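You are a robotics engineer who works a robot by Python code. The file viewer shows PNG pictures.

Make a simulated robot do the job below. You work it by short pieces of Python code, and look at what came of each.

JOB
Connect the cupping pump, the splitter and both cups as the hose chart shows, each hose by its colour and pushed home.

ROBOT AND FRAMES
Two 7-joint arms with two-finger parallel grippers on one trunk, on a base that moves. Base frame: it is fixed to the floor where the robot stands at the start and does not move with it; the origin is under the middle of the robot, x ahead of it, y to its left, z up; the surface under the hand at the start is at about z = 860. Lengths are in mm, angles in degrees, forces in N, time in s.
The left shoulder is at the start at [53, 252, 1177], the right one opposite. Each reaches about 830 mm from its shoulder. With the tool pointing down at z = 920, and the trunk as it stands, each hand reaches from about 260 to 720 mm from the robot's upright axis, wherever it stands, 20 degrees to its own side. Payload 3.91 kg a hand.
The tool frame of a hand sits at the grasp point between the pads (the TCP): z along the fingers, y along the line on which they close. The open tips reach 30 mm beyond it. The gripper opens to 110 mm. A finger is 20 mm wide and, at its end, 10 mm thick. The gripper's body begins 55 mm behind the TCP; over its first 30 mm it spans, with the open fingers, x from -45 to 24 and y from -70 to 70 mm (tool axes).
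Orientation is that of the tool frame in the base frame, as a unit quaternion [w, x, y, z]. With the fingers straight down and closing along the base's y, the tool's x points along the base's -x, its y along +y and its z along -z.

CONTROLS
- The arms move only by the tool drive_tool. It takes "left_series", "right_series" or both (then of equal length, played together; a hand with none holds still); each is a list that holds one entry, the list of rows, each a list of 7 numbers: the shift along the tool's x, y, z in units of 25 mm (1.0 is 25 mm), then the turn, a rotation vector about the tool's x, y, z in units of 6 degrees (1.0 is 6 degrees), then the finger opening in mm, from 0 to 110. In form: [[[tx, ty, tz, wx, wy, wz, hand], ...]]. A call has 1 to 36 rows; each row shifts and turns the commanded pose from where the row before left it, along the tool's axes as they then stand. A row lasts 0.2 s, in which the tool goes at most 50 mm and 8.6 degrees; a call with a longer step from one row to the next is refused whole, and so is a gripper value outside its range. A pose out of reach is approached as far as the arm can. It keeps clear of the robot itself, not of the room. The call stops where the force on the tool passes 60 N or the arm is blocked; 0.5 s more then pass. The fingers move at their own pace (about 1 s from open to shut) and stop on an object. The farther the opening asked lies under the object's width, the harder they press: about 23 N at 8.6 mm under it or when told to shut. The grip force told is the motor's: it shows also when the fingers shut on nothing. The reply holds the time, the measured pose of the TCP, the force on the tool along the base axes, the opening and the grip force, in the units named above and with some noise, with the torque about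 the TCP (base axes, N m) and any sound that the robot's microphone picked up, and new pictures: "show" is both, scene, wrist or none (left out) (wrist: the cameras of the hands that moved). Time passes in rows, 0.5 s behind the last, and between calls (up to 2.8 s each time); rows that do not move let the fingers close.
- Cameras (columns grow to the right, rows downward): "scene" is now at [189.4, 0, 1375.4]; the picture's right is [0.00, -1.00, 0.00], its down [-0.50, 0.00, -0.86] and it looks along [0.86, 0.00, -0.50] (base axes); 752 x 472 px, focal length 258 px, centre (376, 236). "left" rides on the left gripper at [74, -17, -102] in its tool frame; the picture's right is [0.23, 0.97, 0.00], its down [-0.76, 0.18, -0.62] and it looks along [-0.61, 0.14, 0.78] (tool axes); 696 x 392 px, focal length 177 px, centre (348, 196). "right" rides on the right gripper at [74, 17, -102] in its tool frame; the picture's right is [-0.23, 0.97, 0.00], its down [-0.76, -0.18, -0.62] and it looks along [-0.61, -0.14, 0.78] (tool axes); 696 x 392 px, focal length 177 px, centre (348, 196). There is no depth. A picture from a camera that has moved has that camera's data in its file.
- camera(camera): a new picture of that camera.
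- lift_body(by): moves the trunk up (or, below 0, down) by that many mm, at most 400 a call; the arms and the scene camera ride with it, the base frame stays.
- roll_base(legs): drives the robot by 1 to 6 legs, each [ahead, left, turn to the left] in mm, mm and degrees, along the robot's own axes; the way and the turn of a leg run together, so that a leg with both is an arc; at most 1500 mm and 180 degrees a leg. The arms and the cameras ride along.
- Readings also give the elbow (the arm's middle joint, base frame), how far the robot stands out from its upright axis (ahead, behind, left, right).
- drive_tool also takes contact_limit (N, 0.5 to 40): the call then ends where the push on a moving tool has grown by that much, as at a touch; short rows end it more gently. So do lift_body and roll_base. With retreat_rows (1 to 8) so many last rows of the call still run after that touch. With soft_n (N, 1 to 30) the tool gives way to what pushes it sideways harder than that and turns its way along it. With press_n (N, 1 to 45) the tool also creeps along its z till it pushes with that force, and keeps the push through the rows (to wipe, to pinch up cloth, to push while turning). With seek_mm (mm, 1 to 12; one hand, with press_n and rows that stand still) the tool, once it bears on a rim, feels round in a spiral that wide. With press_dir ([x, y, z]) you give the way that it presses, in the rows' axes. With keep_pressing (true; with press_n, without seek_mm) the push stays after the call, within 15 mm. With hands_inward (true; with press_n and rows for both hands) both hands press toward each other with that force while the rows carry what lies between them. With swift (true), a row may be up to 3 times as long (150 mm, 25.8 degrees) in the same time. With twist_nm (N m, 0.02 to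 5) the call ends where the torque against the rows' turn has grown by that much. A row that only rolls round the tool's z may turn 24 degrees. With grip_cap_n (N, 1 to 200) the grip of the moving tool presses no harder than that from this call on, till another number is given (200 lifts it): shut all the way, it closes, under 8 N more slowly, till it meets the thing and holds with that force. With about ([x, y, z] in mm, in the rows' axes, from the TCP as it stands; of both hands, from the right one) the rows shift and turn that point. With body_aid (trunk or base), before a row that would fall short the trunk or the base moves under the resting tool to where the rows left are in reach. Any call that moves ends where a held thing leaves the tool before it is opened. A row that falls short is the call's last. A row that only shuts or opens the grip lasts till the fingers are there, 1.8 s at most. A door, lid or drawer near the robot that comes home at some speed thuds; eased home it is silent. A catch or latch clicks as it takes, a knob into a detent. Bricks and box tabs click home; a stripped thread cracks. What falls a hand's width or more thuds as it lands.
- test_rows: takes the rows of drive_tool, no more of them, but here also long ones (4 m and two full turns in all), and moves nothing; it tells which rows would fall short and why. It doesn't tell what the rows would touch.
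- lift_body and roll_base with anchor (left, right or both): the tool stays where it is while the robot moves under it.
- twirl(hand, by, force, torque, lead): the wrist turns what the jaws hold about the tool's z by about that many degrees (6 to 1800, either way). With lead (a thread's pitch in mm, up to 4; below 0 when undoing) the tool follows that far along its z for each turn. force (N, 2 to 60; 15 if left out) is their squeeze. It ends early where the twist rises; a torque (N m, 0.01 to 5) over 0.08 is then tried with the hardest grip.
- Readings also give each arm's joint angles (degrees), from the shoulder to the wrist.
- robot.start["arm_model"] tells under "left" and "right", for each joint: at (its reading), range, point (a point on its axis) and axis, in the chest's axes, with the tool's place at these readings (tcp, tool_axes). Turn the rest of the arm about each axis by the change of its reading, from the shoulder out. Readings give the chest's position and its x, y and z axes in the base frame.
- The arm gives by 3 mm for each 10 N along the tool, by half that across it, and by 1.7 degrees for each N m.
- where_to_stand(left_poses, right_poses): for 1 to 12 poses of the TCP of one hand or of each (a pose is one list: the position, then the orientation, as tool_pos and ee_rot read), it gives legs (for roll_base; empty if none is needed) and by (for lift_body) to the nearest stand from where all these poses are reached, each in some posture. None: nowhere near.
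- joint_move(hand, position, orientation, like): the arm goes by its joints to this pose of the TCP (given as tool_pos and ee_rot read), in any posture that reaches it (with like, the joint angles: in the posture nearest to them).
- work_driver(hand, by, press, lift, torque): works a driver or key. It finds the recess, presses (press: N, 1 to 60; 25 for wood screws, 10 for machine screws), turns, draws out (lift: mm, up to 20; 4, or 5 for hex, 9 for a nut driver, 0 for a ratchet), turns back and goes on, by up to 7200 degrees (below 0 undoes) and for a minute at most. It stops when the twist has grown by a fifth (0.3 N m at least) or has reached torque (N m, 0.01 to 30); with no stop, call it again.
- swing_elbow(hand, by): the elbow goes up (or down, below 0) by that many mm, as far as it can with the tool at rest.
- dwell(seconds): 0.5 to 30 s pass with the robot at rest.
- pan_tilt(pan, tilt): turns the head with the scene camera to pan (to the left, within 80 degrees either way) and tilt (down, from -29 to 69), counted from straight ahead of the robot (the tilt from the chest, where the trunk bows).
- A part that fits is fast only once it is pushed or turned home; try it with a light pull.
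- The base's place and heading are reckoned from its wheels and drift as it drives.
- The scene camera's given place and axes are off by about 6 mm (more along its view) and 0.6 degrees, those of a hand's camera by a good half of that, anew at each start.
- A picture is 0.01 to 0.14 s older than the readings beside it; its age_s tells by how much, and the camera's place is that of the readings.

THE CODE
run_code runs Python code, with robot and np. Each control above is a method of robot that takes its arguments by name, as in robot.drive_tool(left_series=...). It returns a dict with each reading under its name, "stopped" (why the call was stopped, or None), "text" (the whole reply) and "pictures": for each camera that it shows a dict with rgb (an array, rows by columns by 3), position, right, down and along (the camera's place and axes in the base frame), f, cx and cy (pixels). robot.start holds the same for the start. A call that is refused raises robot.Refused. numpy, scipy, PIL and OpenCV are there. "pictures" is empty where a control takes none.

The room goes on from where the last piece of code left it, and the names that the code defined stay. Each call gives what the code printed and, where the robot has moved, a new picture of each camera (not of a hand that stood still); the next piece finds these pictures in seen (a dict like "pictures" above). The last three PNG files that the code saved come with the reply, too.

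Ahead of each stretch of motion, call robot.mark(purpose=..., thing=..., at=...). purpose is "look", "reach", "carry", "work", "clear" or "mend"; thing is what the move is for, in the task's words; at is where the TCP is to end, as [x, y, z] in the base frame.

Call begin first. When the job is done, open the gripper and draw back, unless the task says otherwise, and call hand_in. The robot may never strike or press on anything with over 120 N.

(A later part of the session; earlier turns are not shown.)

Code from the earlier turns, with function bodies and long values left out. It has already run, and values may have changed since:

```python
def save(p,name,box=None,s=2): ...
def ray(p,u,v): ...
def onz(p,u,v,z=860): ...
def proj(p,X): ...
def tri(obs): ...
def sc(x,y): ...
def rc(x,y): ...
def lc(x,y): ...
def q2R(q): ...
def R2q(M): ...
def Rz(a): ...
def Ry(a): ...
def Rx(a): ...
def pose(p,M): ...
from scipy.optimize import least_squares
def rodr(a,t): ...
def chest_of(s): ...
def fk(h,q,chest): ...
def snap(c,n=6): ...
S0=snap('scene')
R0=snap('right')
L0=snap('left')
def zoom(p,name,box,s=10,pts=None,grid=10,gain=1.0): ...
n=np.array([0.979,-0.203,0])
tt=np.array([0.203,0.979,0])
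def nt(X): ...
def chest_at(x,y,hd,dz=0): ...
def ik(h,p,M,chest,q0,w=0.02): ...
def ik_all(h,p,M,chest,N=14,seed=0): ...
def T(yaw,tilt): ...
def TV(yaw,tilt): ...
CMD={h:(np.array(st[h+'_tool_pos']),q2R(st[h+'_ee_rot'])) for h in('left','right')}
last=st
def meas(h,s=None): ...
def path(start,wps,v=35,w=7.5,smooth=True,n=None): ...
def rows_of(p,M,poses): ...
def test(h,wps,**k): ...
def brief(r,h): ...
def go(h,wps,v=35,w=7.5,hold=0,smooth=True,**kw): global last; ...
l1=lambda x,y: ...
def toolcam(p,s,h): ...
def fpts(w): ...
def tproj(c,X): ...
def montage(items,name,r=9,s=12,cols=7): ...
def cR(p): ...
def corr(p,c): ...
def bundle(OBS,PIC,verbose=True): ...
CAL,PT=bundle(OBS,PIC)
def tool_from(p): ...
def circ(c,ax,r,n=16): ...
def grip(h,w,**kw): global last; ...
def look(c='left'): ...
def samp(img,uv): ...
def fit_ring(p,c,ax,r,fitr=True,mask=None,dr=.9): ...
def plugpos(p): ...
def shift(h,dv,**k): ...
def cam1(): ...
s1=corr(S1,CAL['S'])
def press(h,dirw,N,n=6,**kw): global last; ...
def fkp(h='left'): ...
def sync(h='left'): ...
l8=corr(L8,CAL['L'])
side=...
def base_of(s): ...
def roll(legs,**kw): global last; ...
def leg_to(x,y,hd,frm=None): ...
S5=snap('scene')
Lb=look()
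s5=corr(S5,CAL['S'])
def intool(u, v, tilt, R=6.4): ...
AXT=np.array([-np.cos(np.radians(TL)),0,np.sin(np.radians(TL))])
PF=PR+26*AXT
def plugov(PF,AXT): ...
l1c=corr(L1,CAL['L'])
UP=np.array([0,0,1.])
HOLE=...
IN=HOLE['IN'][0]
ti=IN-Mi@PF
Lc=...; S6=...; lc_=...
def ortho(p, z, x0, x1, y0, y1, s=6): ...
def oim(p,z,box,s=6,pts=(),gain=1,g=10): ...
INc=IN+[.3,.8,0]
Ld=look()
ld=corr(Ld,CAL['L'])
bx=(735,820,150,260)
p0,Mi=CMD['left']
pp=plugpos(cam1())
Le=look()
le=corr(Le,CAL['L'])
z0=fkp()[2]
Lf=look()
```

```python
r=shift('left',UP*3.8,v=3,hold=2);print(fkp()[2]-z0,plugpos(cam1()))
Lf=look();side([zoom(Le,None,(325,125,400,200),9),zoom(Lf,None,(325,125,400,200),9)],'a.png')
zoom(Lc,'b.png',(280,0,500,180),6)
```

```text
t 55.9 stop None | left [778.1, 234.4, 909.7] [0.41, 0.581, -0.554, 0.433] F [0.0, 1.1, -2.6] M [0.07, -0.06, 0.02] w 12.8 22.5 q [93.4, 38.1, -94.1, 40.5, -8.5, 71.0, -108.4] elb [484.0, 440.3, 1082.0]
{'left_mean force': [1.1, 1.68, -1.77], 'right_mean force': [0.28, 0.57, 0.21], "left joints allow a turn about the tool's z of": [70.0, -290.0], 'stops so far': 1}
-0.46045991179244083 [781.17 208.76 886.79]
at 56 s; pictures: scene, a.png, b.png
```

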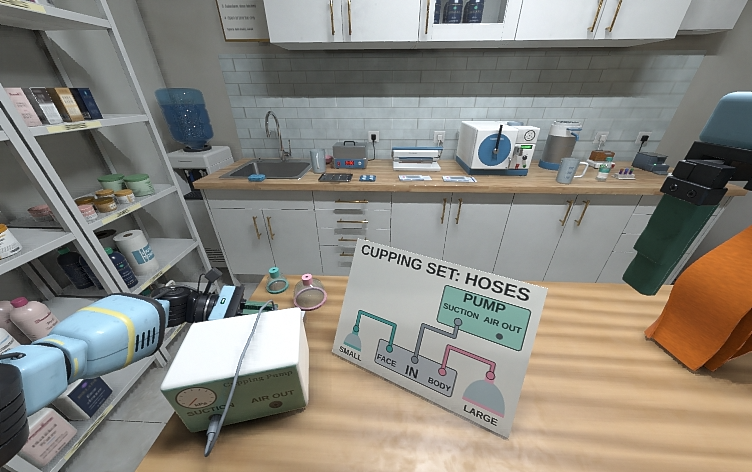

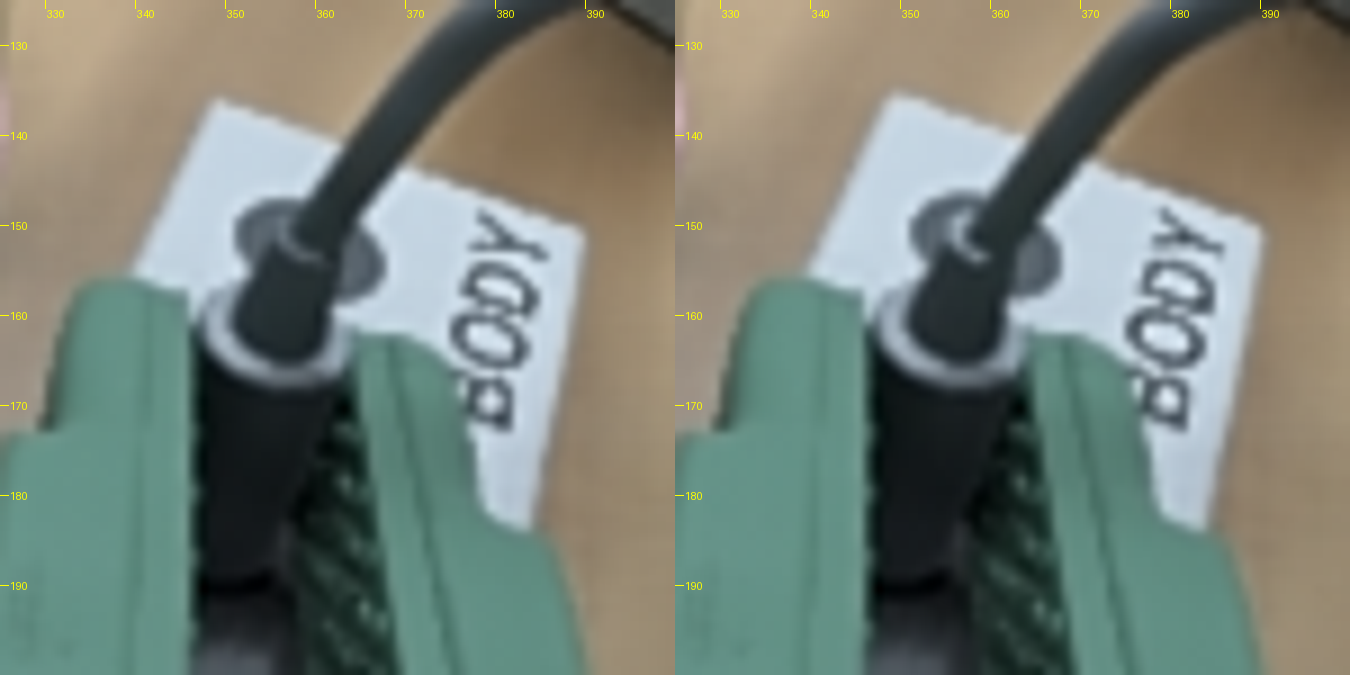

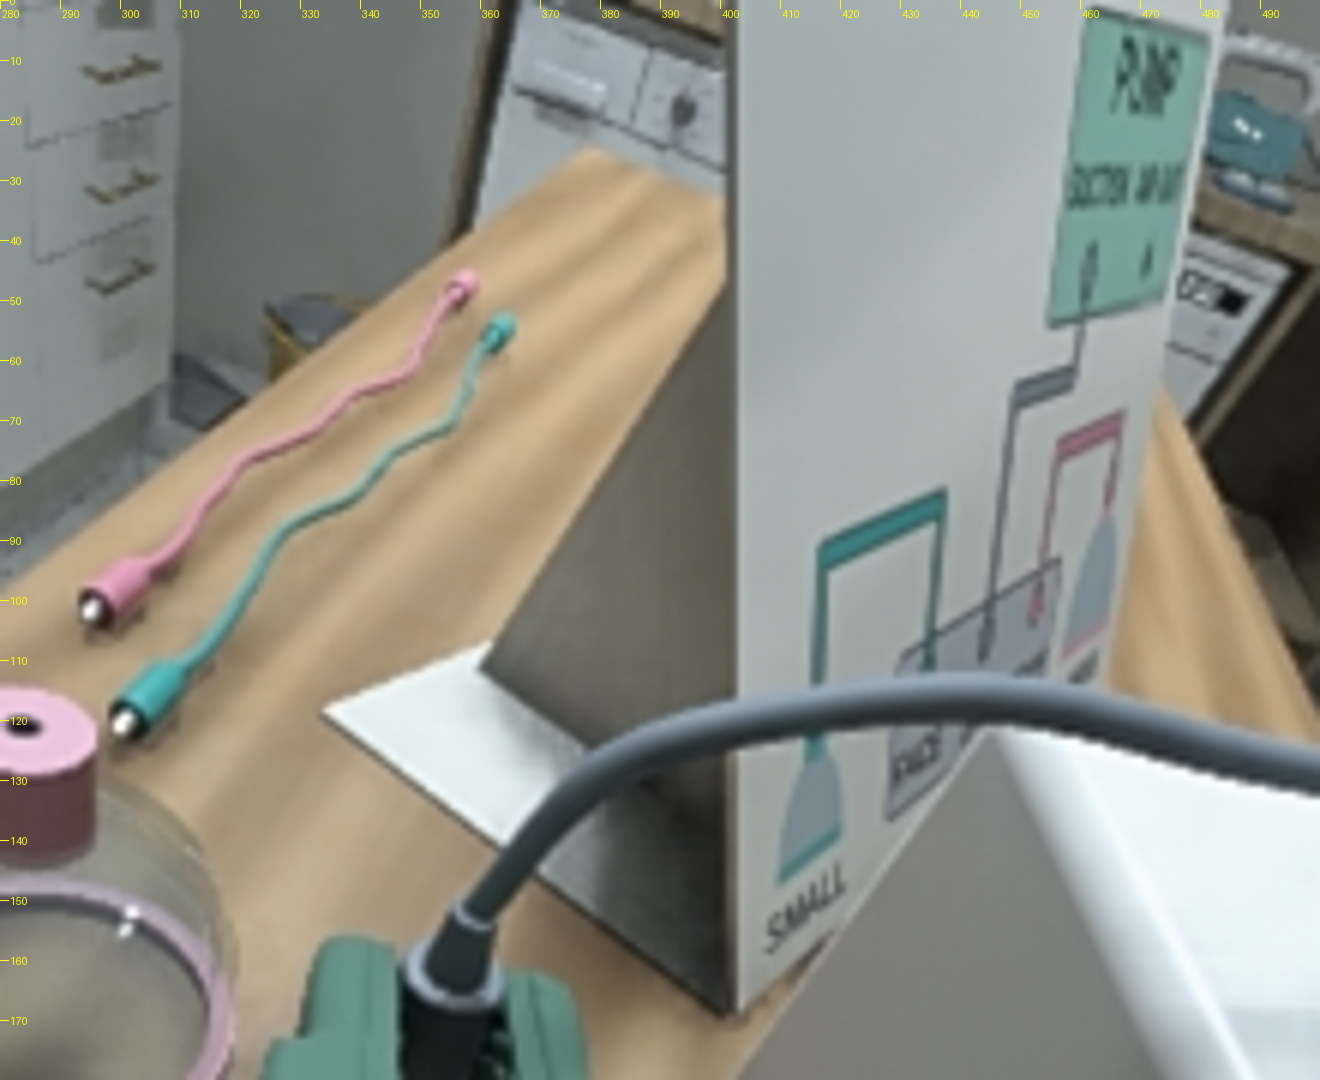

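```python
s0=corr(S0,CAL['S']);l0=corr(L0,CAL['L']);tp0,tM0=tool_from(L0)
for a_,b_ in (((210,207.5),(463,231)),((165,258),(467,181)),((498,251),(172,231)),((535,301),(155,182)),((226,230),(439.5,210.5)),((297.5,240),(382.5,210.5)),((443,260),(245,211)),((494,268),(188,212))):
    X,e=tri([(l0,*a_),(s0,*b_)]);print(tM0.T@(X-tp0),e)
s6=corr(S6,CAL['S']);tp6,tM6=tool_from(Lc)
def boxpts(x0,x1,y0,y1,z0,z1,st_=6):
    import itertools
    C=[np.array(c,float) for c in itertools.product((x0,x1),(y0,y1),(z0,z1))];o=[]
    for i in range(8):
        for j in range(i):
            if (C[i]!=C[j]).sum()==1: o+=list(np.linspace(C[i],C[j],int(np.linalg.norm(C[i]-C[j])/st_)+2))
    return o
G=boxpts(-20,20,-60,60,-72,-55)+boxpts(-24,24,-61,61,-98,-72)+circ(np.array([0,0,-115.]),UP,32,30)+circ(np.array([0,0,-190.]),UP,42,30)
zoom(S6,'a.png',(130,240,290,335),9,[proj(s6,tp6+tM6@X) for X in G],gain=1.3)
print('teal L',onz(lc_,301.8,119.6,866.4),onz(lc_,308.5,112.8,866.4),'R',onz(lc_,362.3,56.2,866.4),onz(lc_,364,53.6,866.4))
print('pink L',onz(lc_,296,101,866.4),onz(lc_,302.3,95.4,866.4),'R',onz(lc_,356.3,49,866.4),onz(lc_,358,46.3,866.4))
print('chart',onz(lc_,333.5,118.5,861),onz(lc_,360,111.3,861),onz(lc_,402,170,860),tri([(s5,357.5,238.3),(s1,377.5,218.5)]))
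LG=np.array([858,133.5,939]);SM=np.array([926,233.5,922.5])
def cupp(c,prof): return [X for z,r in prof for X in circ(np.array([c[0],c[1],z]),UP,r,30)]
zoom(Ld,'b.png',(60,50,350,240),5,[proj(ld,X+[.8,-1.7,0]) for X in cupp(LG,[(939,13),(921,13),(908,30),(895,38),(880,40),(865,40)])+cupp(SM,[(922.5,12),(905,12),(895,21),(880,27),(865,27)])])
```

```text
[ 20.55 -56.49 -53.42] [array([ 0.7, -0.3]), array([ 0.4, -0.4])]
[ 24.31 -53.43 -74.42] [array([ 2. , -1.3]), array([ 0.7, -1.1])]
[ 26.62  48.69 -58.23] [array([-1.3, -1.1]), array([-1.2, -1.1])]
[ 28.23  45.4  -76.63] [array([-2. , -2.2]), array([-1.2, -1.8])]
[ 22.5  -46.15 -63.  ] [array([ 1.1, -0.5]), array([ 0.7, -0.6])]
[ 21.23 -25.58 -62.37] [array([-0.5,  0.1]), array([-0.4,  0.1])]
[ 27.23  20.88 -66.08] [array([-2. , -1.9]), array([-1.8, -1.7])]
[ 27.08  40.1  -66.08] [array([-2.5, -2.5]), array([-2. , -2.3])]
teal L [869.3   12.82 866.4 ] [863.43 -14.39 866.4 ] R [ 779.86 -426.32  866.4 ] [ 775.6  -457.89  866.4 ]
pink L [895.71 -43.56 866.4 ] [890.25 -71.42 866.4 ] R [ 805.24 -480.46  866.4 ] [ 801.71 -516.61  866.4 ]
chart [815.1 -26.8 861. ] [762.91 -82.72 861.  ] [673.69  73.74 860.  ] (array([ 804.3 ,   -1.02, 1075.76]), [array([ 0.1, -0.1]), array([-0.1,  0.1])])
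at 56 s; pictures: a.png, b.png
```

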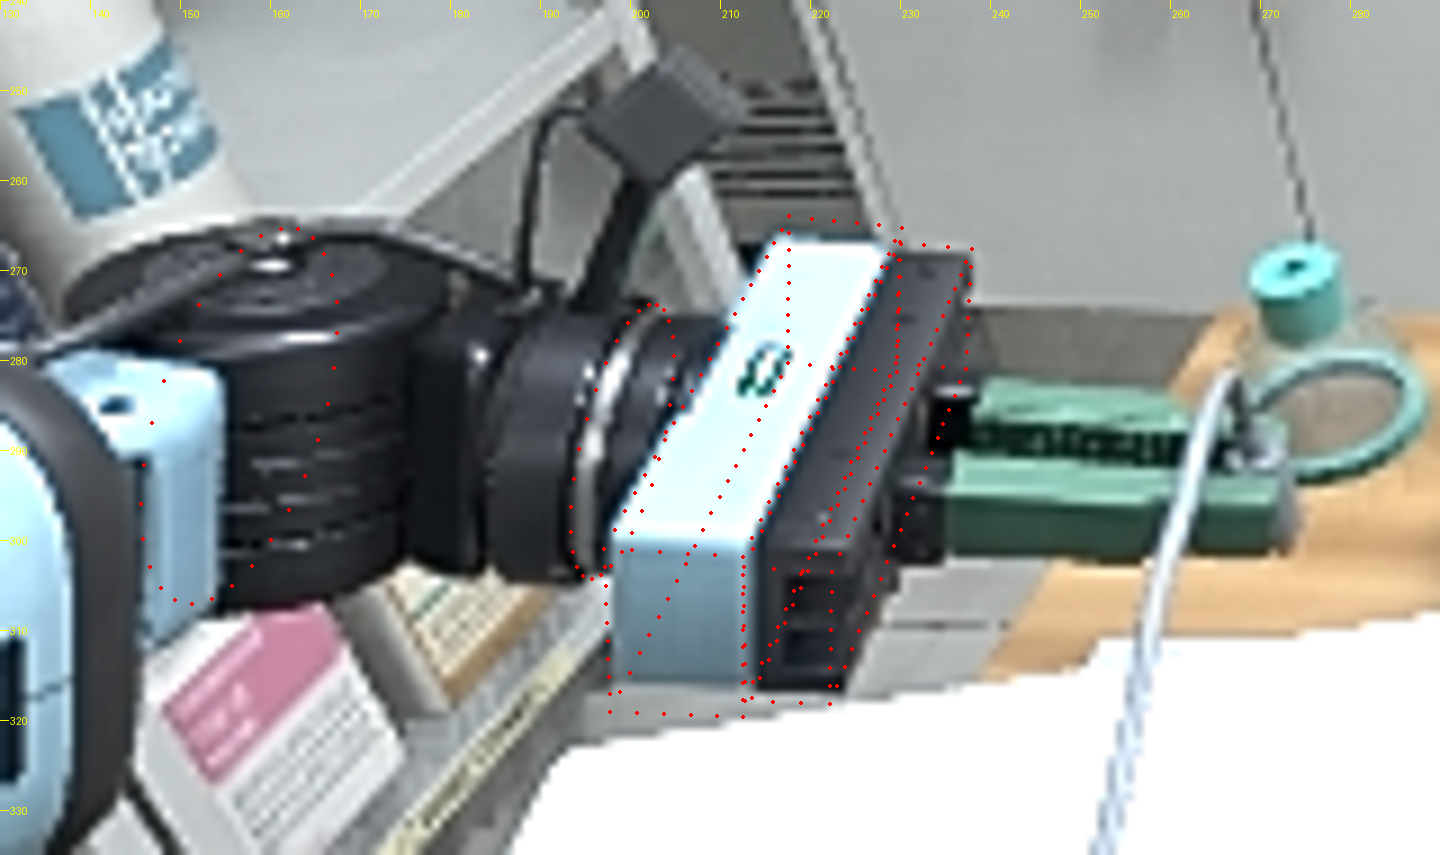

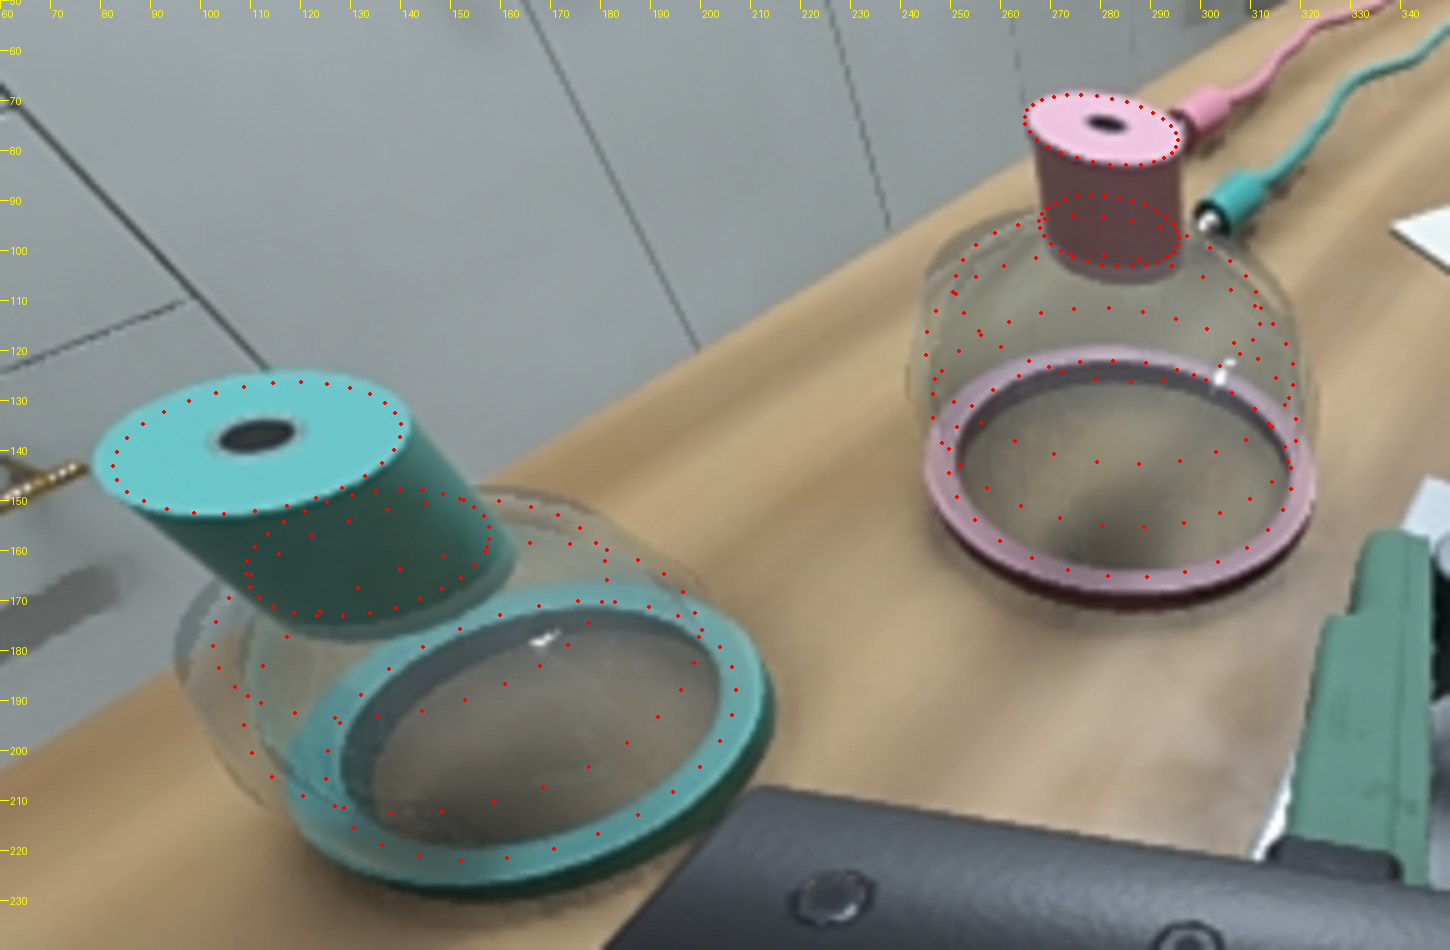

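```python
def boxsurf(x0,x1,y0,y1,z0,z1,s=6):
    g=[np.linspace(a,b,int((b-a)/s)+2) for a,b in((x0,x1),(y0,y1),(z0,z1))]
    A=np.stack(np.meshgrid(*g,indexing='ij'),-1);m=np.ones(A.shape[:3],bool);m[1:-1,1:-1,1:-1]=False;return A[m]
def gripper_pts(w,h='left'):
    o=[boxsurf(-21,21,-55,55,-73,-55),boxsurf(-24,24,-58,58,-99,-73),boxsurf(-45,-20,-18,18,-85,-55)]
    for s in(-1,1):
        for t,z0,z1,xw in((10,6,30,10),(16,-15,6,10),(19,-55,-15,11)):
            y=sorted((s*w/2,s*(w/2+t)));o.append(boxsurf(-xw,xw,*y,z0,z1,4))
    o+=[np.array(circ(np.array([0,0,z]),UP,33,28)) for z in np.arange(-150,-99,8.)]
    o+=[np.array(circ(np.array([0,0,-190+52*np.sin(a)]),UP,52*np.cos(a),28)) for a in np.linspace(-1.4,1.4,12)]
    cy=-17 if h=='left' else 17;o.append(boxsurf(62,100,cy-18,cy+18,-132,-96))
    return np.vstack(o)
def sd_box(X,c,M,hs):
    q=np.abs((X-c)@M)-hs;return np.linalg.norm(np.maximum(q,0),axis=1)+np.minimum(q.max(1),0)
def sd_cyl(X,c,r,z0,z1,rr=0):
    q=np.c_[np.linalg.norm(X[:,:2]-c[:2],axis=1)-(r-rr),np.abs(X[:,2]-(z0+z1)/2)-((z1-z0)/2-rr)]
    return np.linalg.norm(np.maximum(q,0),axis=1)+np.minimum(q.max(1),0)-rr
BODY=HOLE['BODY'][0];FACE=HOLE['FACE'][0]
chL=np.array([675,76,862.]);chR=np.array([464.5,-213,862.]);e1=(chL-chR)/np.linalg.norm(chL-chR);eb=np.array([e1[1],-e1[0],0])
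o_,d_=ray(s5,357.5,238.3);topL=o_+d_*((chL-o_)@e1)/(d_@e1);print('topL',topL)
e2=(topL-chL)/np.linalg.norm(topL-chL)
def plugsd(c): return lambda X:np.minimum(sd_cyl(X,c,6.5,c[2],c[2]+26),sd_cyl(X,c,4,c[2],c[2]+60))
OB=dict(table=lambda X:sd_box(X,n*641+tt*(-190)+[0,0,845],np.array([n,tt,UP]).T,np.array([280,667,15])),
 pump=lambda X:sd_box(X,np.array([625,221,927]),Rz(3.3),np.array([66,101,67])),
 large=lambda X:np.minimum(sd_cyl(X,LG,13,900,939),sd_cyl(X,LG,42.5,820,918,26)),
 small=lambda X:np.minimum(sd_cyl(X,SM,13,890,922.5),sd_cyl(X,SM,29,820,902,17)),
 chart=lambda X:sd_box(X,(chR+topL)/2,np.array([e1,e2,np.cross(e1,e2)]).T,np.array([179,np.linalg.norm(topL-chL)/2,4])),
 brace=lambda X:np.maximum(sd_box(X,(chL+chR)/2+eb*82+[0,0,110],np.array([e1,eb,UP]).T,np.array([108,82,110])),np.maximum((X-chL)@np.cross(e2,e1),(X-chL-eb*163)@(eb*.985+UP*.17))),
 split=lambda X:sd_box(X,IN+[-7,1,-14],Rz(-9.2),np.array([24,67,13])),
 inplug=plugsd(IN))
def clear(p,M,w=20,ob=None,h='left'):
    X=p+gripper_pts(w,h)@M.T;return {k:round(float(f(X).min())) for k,f in (ob or OB).items()}
def pf_of(tl):
    c,s=np.cos(np.radians(tl)),np.sin(np.radians(tl));A=np.array([-c,0,s]);return np.array([0,0,30-(6.4-10*s)/c])+15*A,A
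for tl in (17,24,30):
    for az in (-90,-85,-80,-75,-70,-65,25,30,35,40):
        M=T(az,tl-90);print(tl,az,{k:v for k,v in clear(BODY-M@pf_of(tl)[0],M).items() if v<30})
for az in (40,50,60,70,80,90):
    M=T(az,17-90);print('FACE',az,{k:v for k,v in clear(FACE-M@pf_of(17)[0],M).items() if v<40})
```

```text
topL [ 778.12    0.89 1090.89]
17 -90 {'table': 23, 'large': 17, 'chart': -1, 'brace': -13, 'split': 5}
17 -85 {'table': 23, 'large': 13, 'chart': 4, 'brace': -3, 'split': 5}
17 -80 {'table': 23, 'large': 6, 'chart': 11, 'brace': 12, 'split': 5, 'inplug': 29}
17 -75 {'table': 23, 'large': -1, 'chart': 20, 'brace': 24, 'split': 5, 'inplug': 28}
17 -70 {'table': 23, 'large': -7, 'split': 5, 'inplug': 26}
17 -65 {'table': 23, 'large': -11, 'split': 5, 'inplug': 25}
17 25 {'table': 23, 'large': -11, 'small': -5, 'split': 5, 'inplug': 5}
17 30 {'table': 23, 'large': -8, 'small': -3, 'split': 5, 'inplug': 2}
17 35 {'table': 23, 'large': -2, 'small': 0, 'split': 5, 'inplug': 0}
17 40 {'table': 23, 'large': 5, 'small': 10, 'split': 5, 'inplug': -3}
24 -90 {'large': 18, 'chart': -1, 'brace': -10, 'split': 6}
24 -85 {'large': 15, 'chart': 4, 'brace': 2, 'split': 6}
24 -80 {'large': 11, 'chart': 11, 'brace': 13, 'split': 6, 'inplug': 29}
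24 -75 {'large': 6, 'chart': 17, 'brace': 26, 'split': 6, 'inplug': 28}
24 -70 {'large': 2, 'chart': 25, 'split': 6, 'inplug': 26}
24 -65 {'large': -1, 'split': 6, 'inplug': 25}
24 25 {'large': -1, 'small': 12, 'split': 6, 'inplug': 5}
24 30 {'large': 1, 'small': 13, 'split': 6, 'inplug': 2}
24 35 {'large': 6, 'small': 17, 'split': 6, 'inplug': 0}
24 40 {'large': 11, 'small': 23, 'split': 6, 'inplug': -4}
30 -90 {'large': 19, 'chart': -4, 'brace': -5, 'split': 7}
30 -85 {'large': 17, 'chart': 4, 'brace': 7, 'split': 7}
30 -80 {'large': 14, 'chart': 11, 'brace': 18, 'split': 7, 'inplug': 29}
30 -75 {'large': 11, 'chart': 18, 'split': 7, 'inplug': 28}
30 -70 {'large': 9, 'chart': 25, 'split': 7, 'inplug': 26}
30 -65 {'large': 2, 'split': 7, 'inplug': 25}
30 25 {'large': 1, 'small': 27, 'split': 7, 'inplug': 5}
30 30 {'large': 8, 'small': 28, 'split': 7, 'inplug': 2}
30 35 {'large': 11, 'split': 7, 'inplug': -1}
30 40 {'large': 13, 'split': 7, 'inplug': -4}
FACE 40 {'table': 23, 'small': 24, 'split': 5, 'inplug': 23}
FACE 50 {'table': 23, 'small': 39, 'split': 5, 'inplug': 26}
FACE 60 {'table': 25, 'split': 5, 'inplug': 29}
FACE 70 {'table': 28, 'split': 5, 'inplug': 31}
FACE 80 {'table': 30, 'split': 5, 'inplug': 33}
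FACE 90 {'table': 27, 'split': 5, 'inplug': 31}
at 56 s; pictures: none, as the robot has not moved
```

```python
zoom(S5,'a.png',(185,160,400,300),6)
lb=corr(Lb,CAL['L'])
for o in ([(l1c,44.5,210.5),(s5,253,219)],[(l1c,97,189),(s5,258,240),(lc_,55,126)],[(l1c,64.5,226),(s5,268,219),(lc_,15,186)],[(l1c,110.5,204),(s5,272,240),(lc_,88,153)],[(lb,25,266),(s5,443,203)],[(lb,74,234),(s5,440,227),(lc_,181,42)],[(lb,57,274),(s5,459,204)],[(lb,100,242),(s5,455,229),(lc_,158,47)]):
    X,e=tri(o);print(nt(X),e)
print('toe',nt(onz(s5,232,282,0)),nt(onz(lc_,0,300,0)),'edge',[nt(onz(s5,194,184,z)) for z in(860,900)],[nt(onz(s5,650,188,z)) for z in (860,900)])
print('behind',nt(onz(l8,107,5,0)),nt(onz(l8,197,150,0)),nt(onz(l8,205,150,0)),nt(onz(l8,252,162,0)))
r0=corr(R0,CAL['R']);R5=snap('right');r5=corr(R5,CAL['R'])
print('table R',nt(onz(r0,78,88)),nt(onz(r5,87,111)),nt(onz(lc_,378,24)),'BL',nt(onz(lc_,78,256)),'washer',nt(onz(r5,182,225,0)),nt(onz(r5,80,88,0)))
zoom(R5,'b.png',(0,0,348,392),3)
print(robot.where_to_stand(left_poses=[pose([778,139,912],T(-79,-67)),pose([891,-65,892],T(79,22)),pose([926,210,945],T(-60,-73))])['text'])
```

```text
[ 699.  339. 1151.] [array([-47.1,  35.4]), array([3.2, 6.6])]
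[ 860.  433. 1010.] [array([20.7,  2. ]), array([3.8, 3.9]), array([-86.4, -56.7])]
[ 873.  442. 1034.] [array([ 25.2, -16.5]), array([-9.5, 14.6]), array([-329.5, -249. ])]
[ 864.  430. 1003.] [array([  8.2, -18.2]), array([-8. ,  5.4]), array([-91.2, -69.5])]
[1403. -156.  906.] [array([-0.7,  1.3]), array([0.2, 0.8])]
[1516. -191.  728.] [array([10.2,  1.6]), array([ 2.1, -0.3]), array([ 3.5, -1.7])]
[1982. -366.  699.] [array([ 0.2, -7.8]), array([-3.1, -4.6])]
[1879. -332.  559.] [array([-4.9, -5.6]), array([-4. , -4.9]), array([1.5, 3.7])]
toe [1868. 1367.    0.] [1819.  752.    0.] edge [array([1781., 1310.,  860.]), array([1664., 1215.,  900.])] [array([ 1785., -1399.,   860.]), array([ 1668., -1282.,   900.])]
behind [-571. -772.    0.] [ -562. -2025.     0.] [ -477. -1968.     0.] [  -21. -1919.     0.]
table R [ 362. -851.  860.] [ 367. -848.  860.] [ 921. -872.  860.] BL [916. 480. 860.] washer [ 1531. -2278.     0.] [  228. -1935.     0.]
legs: [[1125.0, -150.0, 0.0]]
by: 0.0
at 56 s; pictures: scene, a.png, b.png
```

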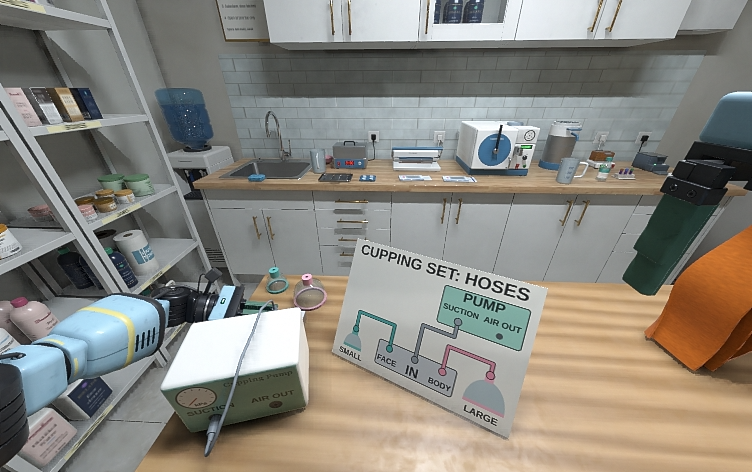

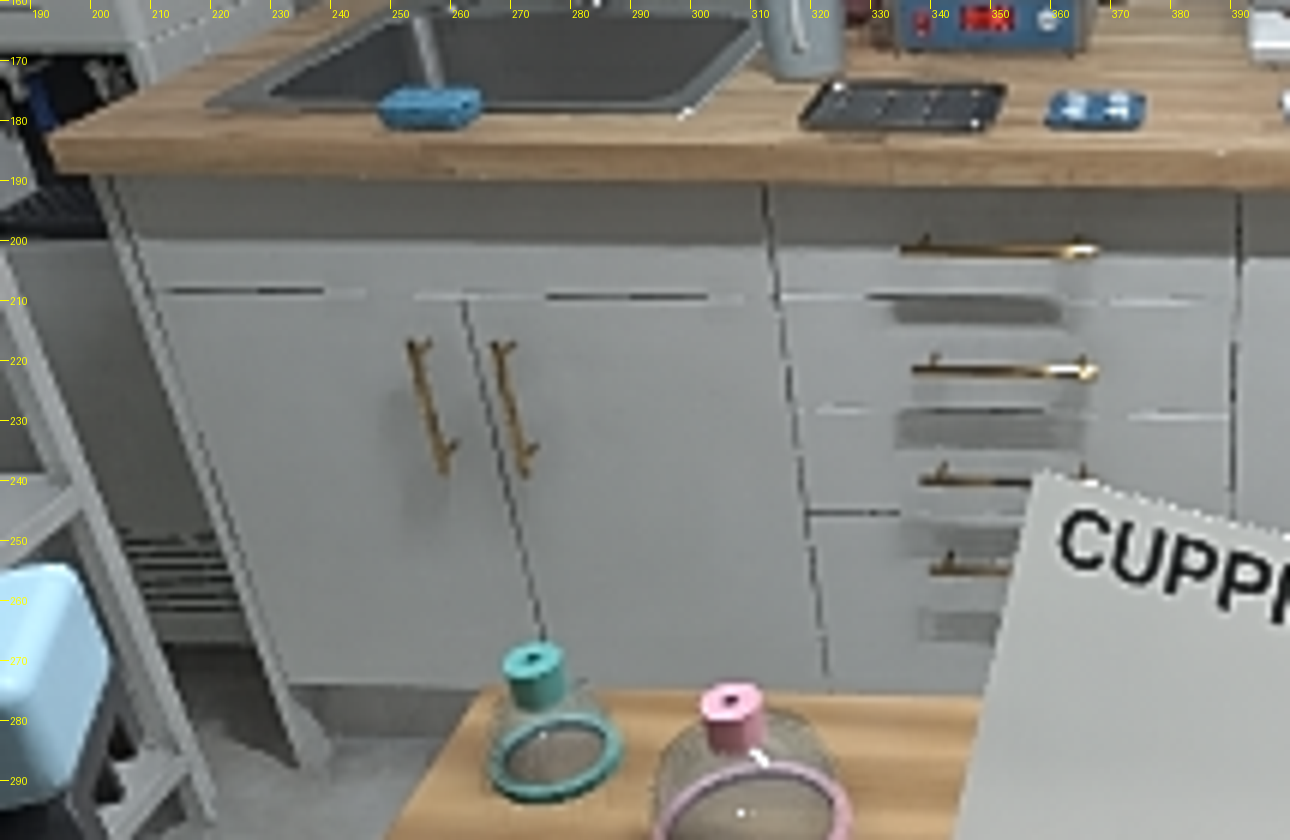

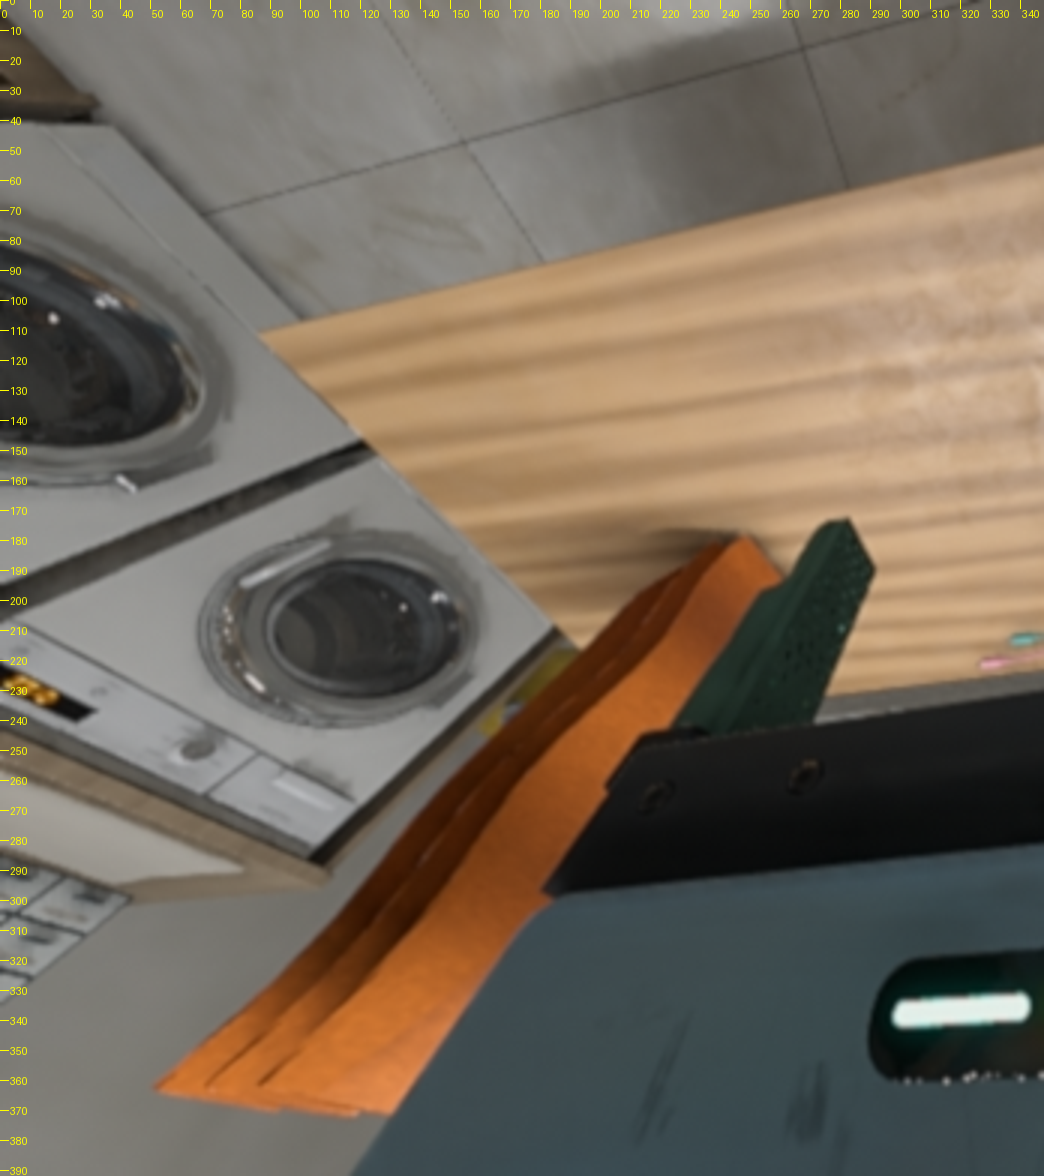

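```python
robot.mark(purpose='clear',thing='grey hose at splitter IN',at=[510,250,1130])
grip('left',28);sync();ps,Ms=CMD['left']
wp=[(ps-Ms[:,2]*50+[0,0,5],Ms,28),([765,320,1050],T(90,-55),28),([660,300,1125],T(86,-25),28),([510,250,1130],T(83,0),28)]
t_=test('left',wp)
if 'every row' in t_['text']: go('left',wp)
S7=snap('scene');zoom(S7,'a.png',(130,240,350,472),4);print(last['stands out'])
zoom(snap('right'),'b.png',(480,20,696,210),5)
```

```text
t 56.7 stop None | left [778.9, 233.1, 912.0] [0.41, 0.581, -0.554, 0.433] F [-0.5, -0.2, 0.6] M [0.03, -0.02, 0.01] w 27.5 0.2 q [93.5, 38.1, -94.1, 40.8, -8.6, 70.8, -108.3] elb [484.0, 439.8, 1078.6]
{'left_mean force': [0.19, 0.51, -1.24], 'right_mean force': [-0.28, -0.07, -0.34], "left joints allow a turn about the tool's z of": [70.0, -290.0], 'stops so far': 1}
15 every row is in reach
t 60.1 stop None | left [510.9, 251.9, 1129.0] [-0.001, -0.663, 0.748, -0.001] F [0.7, -0.9, -0.5] M [0.0, -0.05, 0.02] w 27.5 0.1 q [152.6, 57.3, -108.2, 125.1, -63.9, 91.2, -23.5] elb [397.9, 541.2, 1299.4]
{"left joints allow a turn about the tool's z of": [150.0, -200.0], 'stops so far': 1}
[428.0, 280.0, 587.0, 561.0]
at 60 s; pictures: scene, left, a.png, b.png
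```

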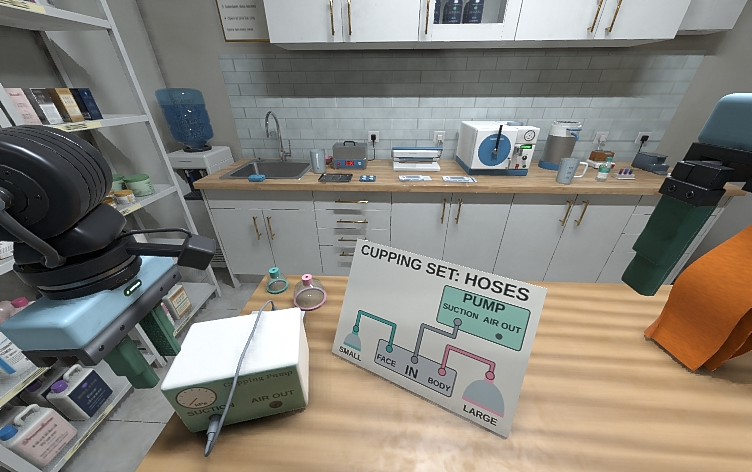

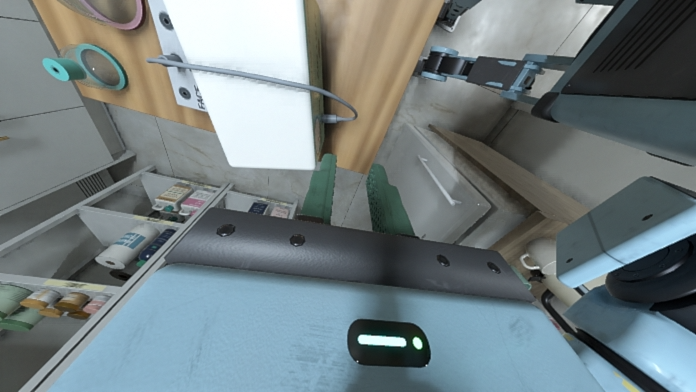

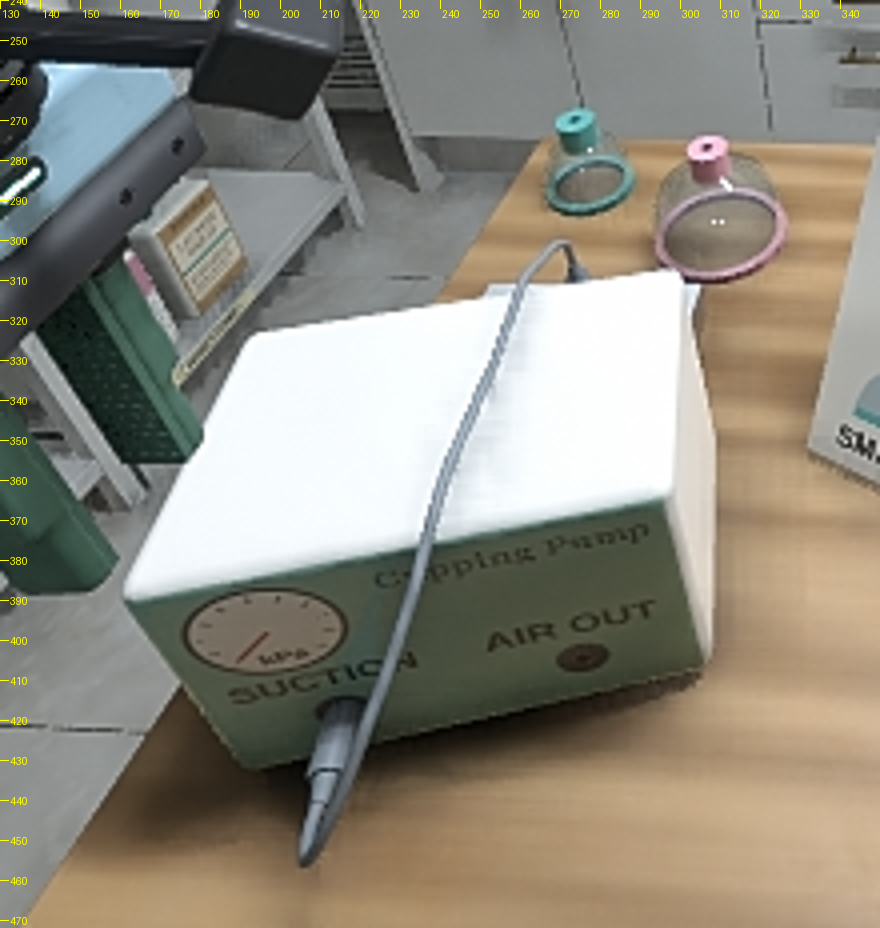

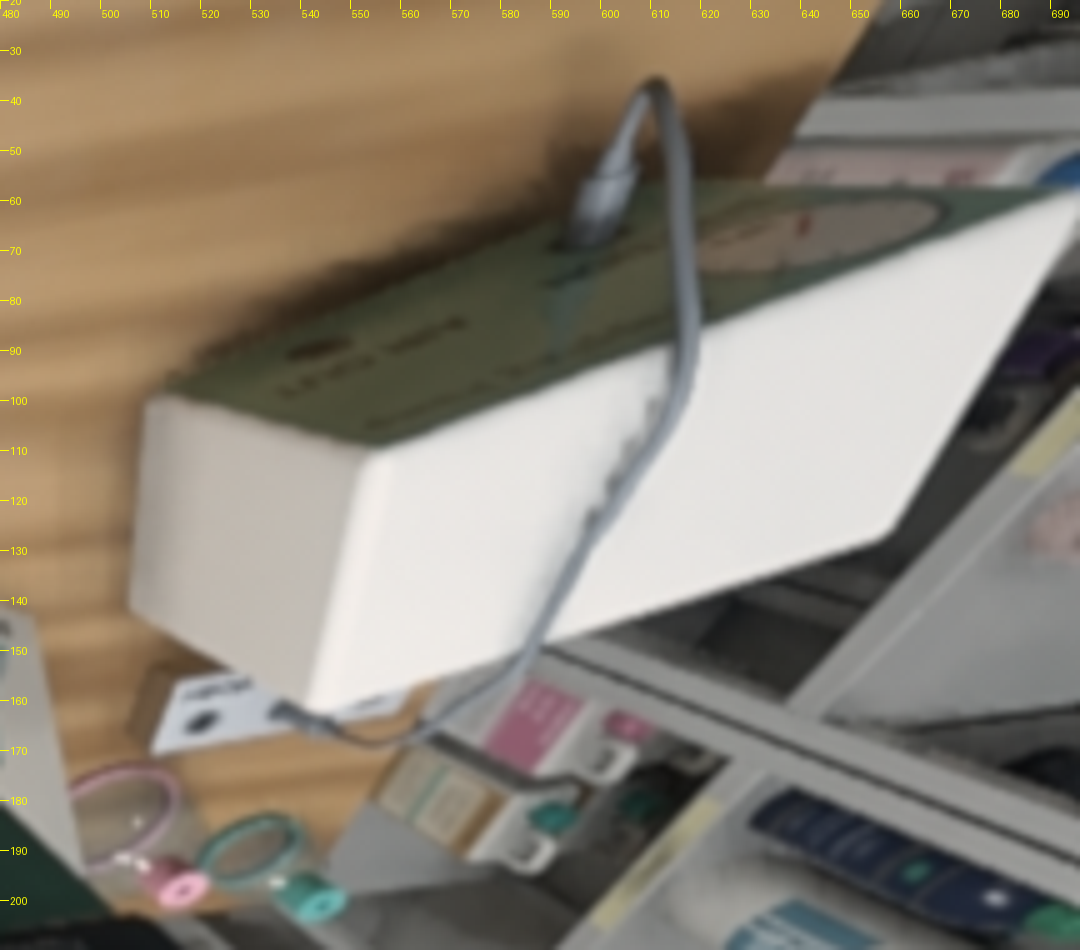

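```python
Lh=look();lh=corr(Lh,CAL['L']);R7=snap('right')
H0=np.degrees(np.arctan2(n[1],n[0]))
def legs_nt(pts,frm=None):
    frm=frm or base_of(last);o=[]
    for a,b,h in pts:
        X=n*a+tt*b;o.append(leg_to(X[0],X[1],H0+h,frm));frm=(X,H0+h)
    return o
for uv in((25,360),(110,370)): print([nt(onz(r0,*uv,z)) for z in(1200,1280,1320)])
lg=legs_nt([(-50,-900,0),(400,-1360,90),(850,-1360,90)]);print(np.array(lg))
robot.mark(purpose='reach',thing='teal hose, from the far side of the table',at=[779,-433,892])
r=roll(lg)
S8=snap('scene');s8=corr(S8,CAL['S'])
TC=[n*a+tt*b+[0,0,860] for a in(362,920) for b in(-852,476)]
zoom(S8,'a.png',(0,0,752,472),2,[proj(s8,X) for X in TC+[LG,SM,topL,chR]],grid=50)
```

```text
[array([ 1390., -1723.,  1200.]), array([ 874., -981., 1280.]), array([ 616., -611., 1320.])]
[array([ 1668., -1562.,  1200.]), array([1018., -898., 1280.]), array([ 693., -566., 1320.])]
[[-162.15 -978.97   -2.91]
 [  -7.85 -714.59   90.  ]
 [   0.   -449.92    0.  ]]
t 79.1 stop None | left [404.1, -1097.8, 1130.1] [0.0, 0.996, -0.093, 0.003] F [-0.9, 0.3, -0.9] M [0.04, 0.01, -0.04] w 27.5 0.0 q [152.6, 57.3, -108.1, 124.9, -63.7, 91.2, -23.7] elb [110.5, -1192.5, 1296.6]
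{'stops so far': 1, 'cut short': 'leg 2'}
[566.7, -1516.4, 77.4] [428.0, 280.0, 586.0, 562.0]
at 79 s; pictures: scene, right, left, a.png
```

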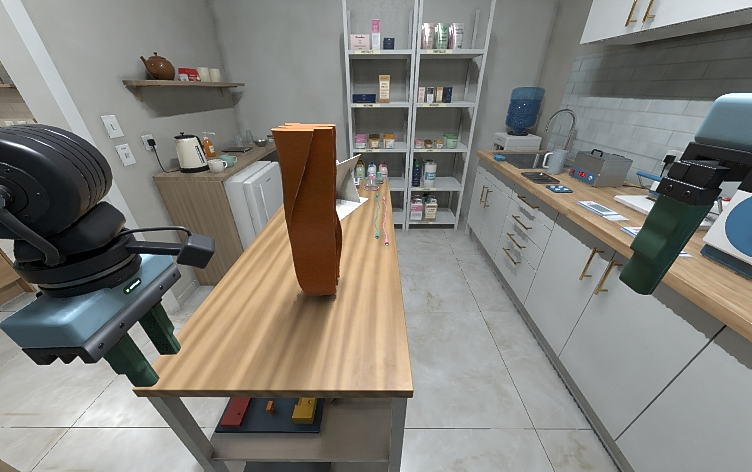

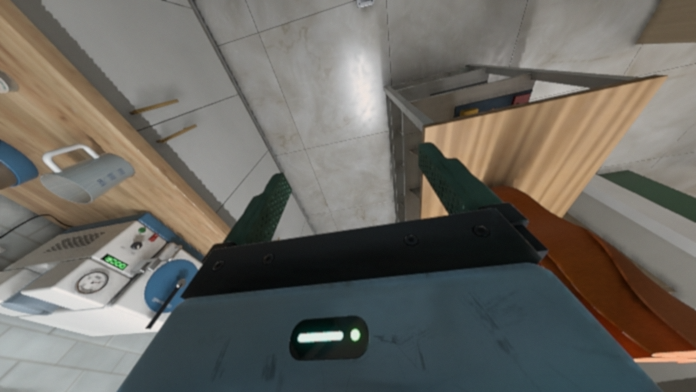

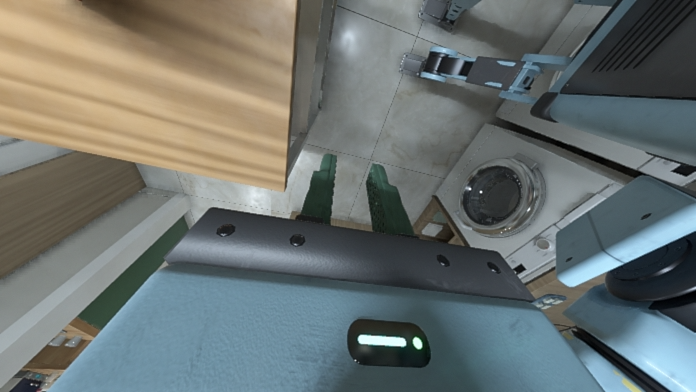

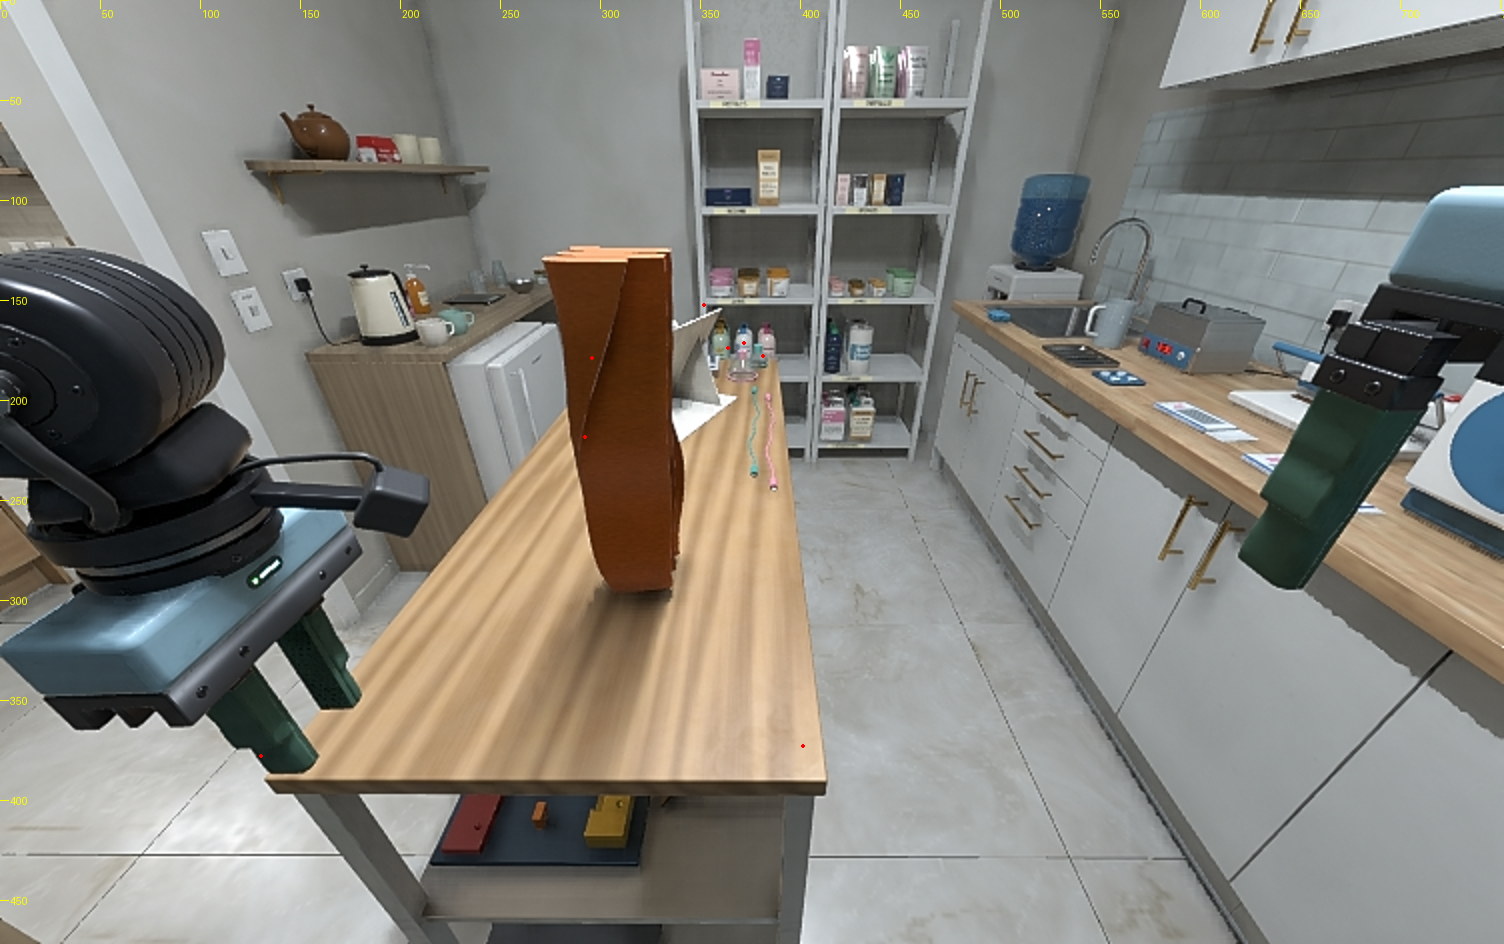

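```python
print(last['text'][-400:])
def xf(p,D):
    # odometry camera -> camera in the frame of my first measurements
    q=dict(p);M=Rz(D[2]);q['position']=M@p['position']+[D[0],D[1],0]
    for k in('right','down','along'): q[k]=M@p[k]
    return q
def locate(obs,D0=(0,0,0)):
    s=least_squares(lambda D:np.ravel([proj(xf(p,D),X)-uv for p,X,uv in obs]),D0);print('drift',s.x,'res',s.fun);return s.x
D=locate([(s8,TC[0],(132.5,390)),(s8,TC[2],(413,390.5)),(s8,topL,(361,154.5)),(s8,np.array([815,-27,861]),(368.5,198)),(s8,np.array([801.7,-512,866.4]),(386.8,243.5))])
w8=xf(s8,D)
def true_base():
    p,h=base_of(last);return Rz(D[2])@p+[D[0],D[1],0],h+D[2]
print(nt(true_base()[0]),true_base()[1]-H0)
print('floor line',nt(onz(w8,622,470,0)),nt(onz(w8,466,234,0)),'door bottom',nt(onz(w8,615,441,100)),nt(onz(w8,558,357,100)),'edge',[nt(onz(w8,*q,z)) for q in((752,322),(476,151)) for z in(860,900)])
print('vase',nt(onz(w8,303,295)),nt(onz(w8,337,295)),nt(onz(w8,271,129,1290)),nt(onz(w8,335,127,1290)))
```

```text
32.2, 51.6, 112.3, 138.6, -96.5, 50.7]
right_elbow: [1067.5, -1483.0, 1401.6]
trunk travel left (down, up): [-435.0, 79.0]
robot x, y, heading: [566.7, -1516.4, 77.4]
stands out: [428.0, 280.0, 586.0, 562.0]
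chest position: [575.4, -1480.0, 1183.7]
chest axes: [[0.1985, 0.9004, -0.3872], [-0.9765, 0.2155, 0.0007], [0.0841, 0.378, 0.922]]
head pan, tilt: [0.0, 30.3]
stops so far: 1
cut short: leg 2
drift [-32.46  22.89   1.06] res [-1.28 -0.96  0.72 -1.23 -1.4  -0.62  0.54  1.27  1.7   3.09]
[  851. -1337.     0.] 90.17731718284085
floor line [1849. -693.    0.] [1792. 1281.    0.] door bottom [1823. -633.  100.] [1820. -249.  100.] edge [array([1778., -686.,  860.]), array([1706., -722.,  900.]), array([1750., 1305.,  860.]), array([1680., 1115.,  900.])]
vase [ 636. -586.  860.] [ 733. -586.  860.] [ 600. -488. 1290.] [ 747. -462. 1290.]
at 79 s; pictures: none, as the robot has not moved
```

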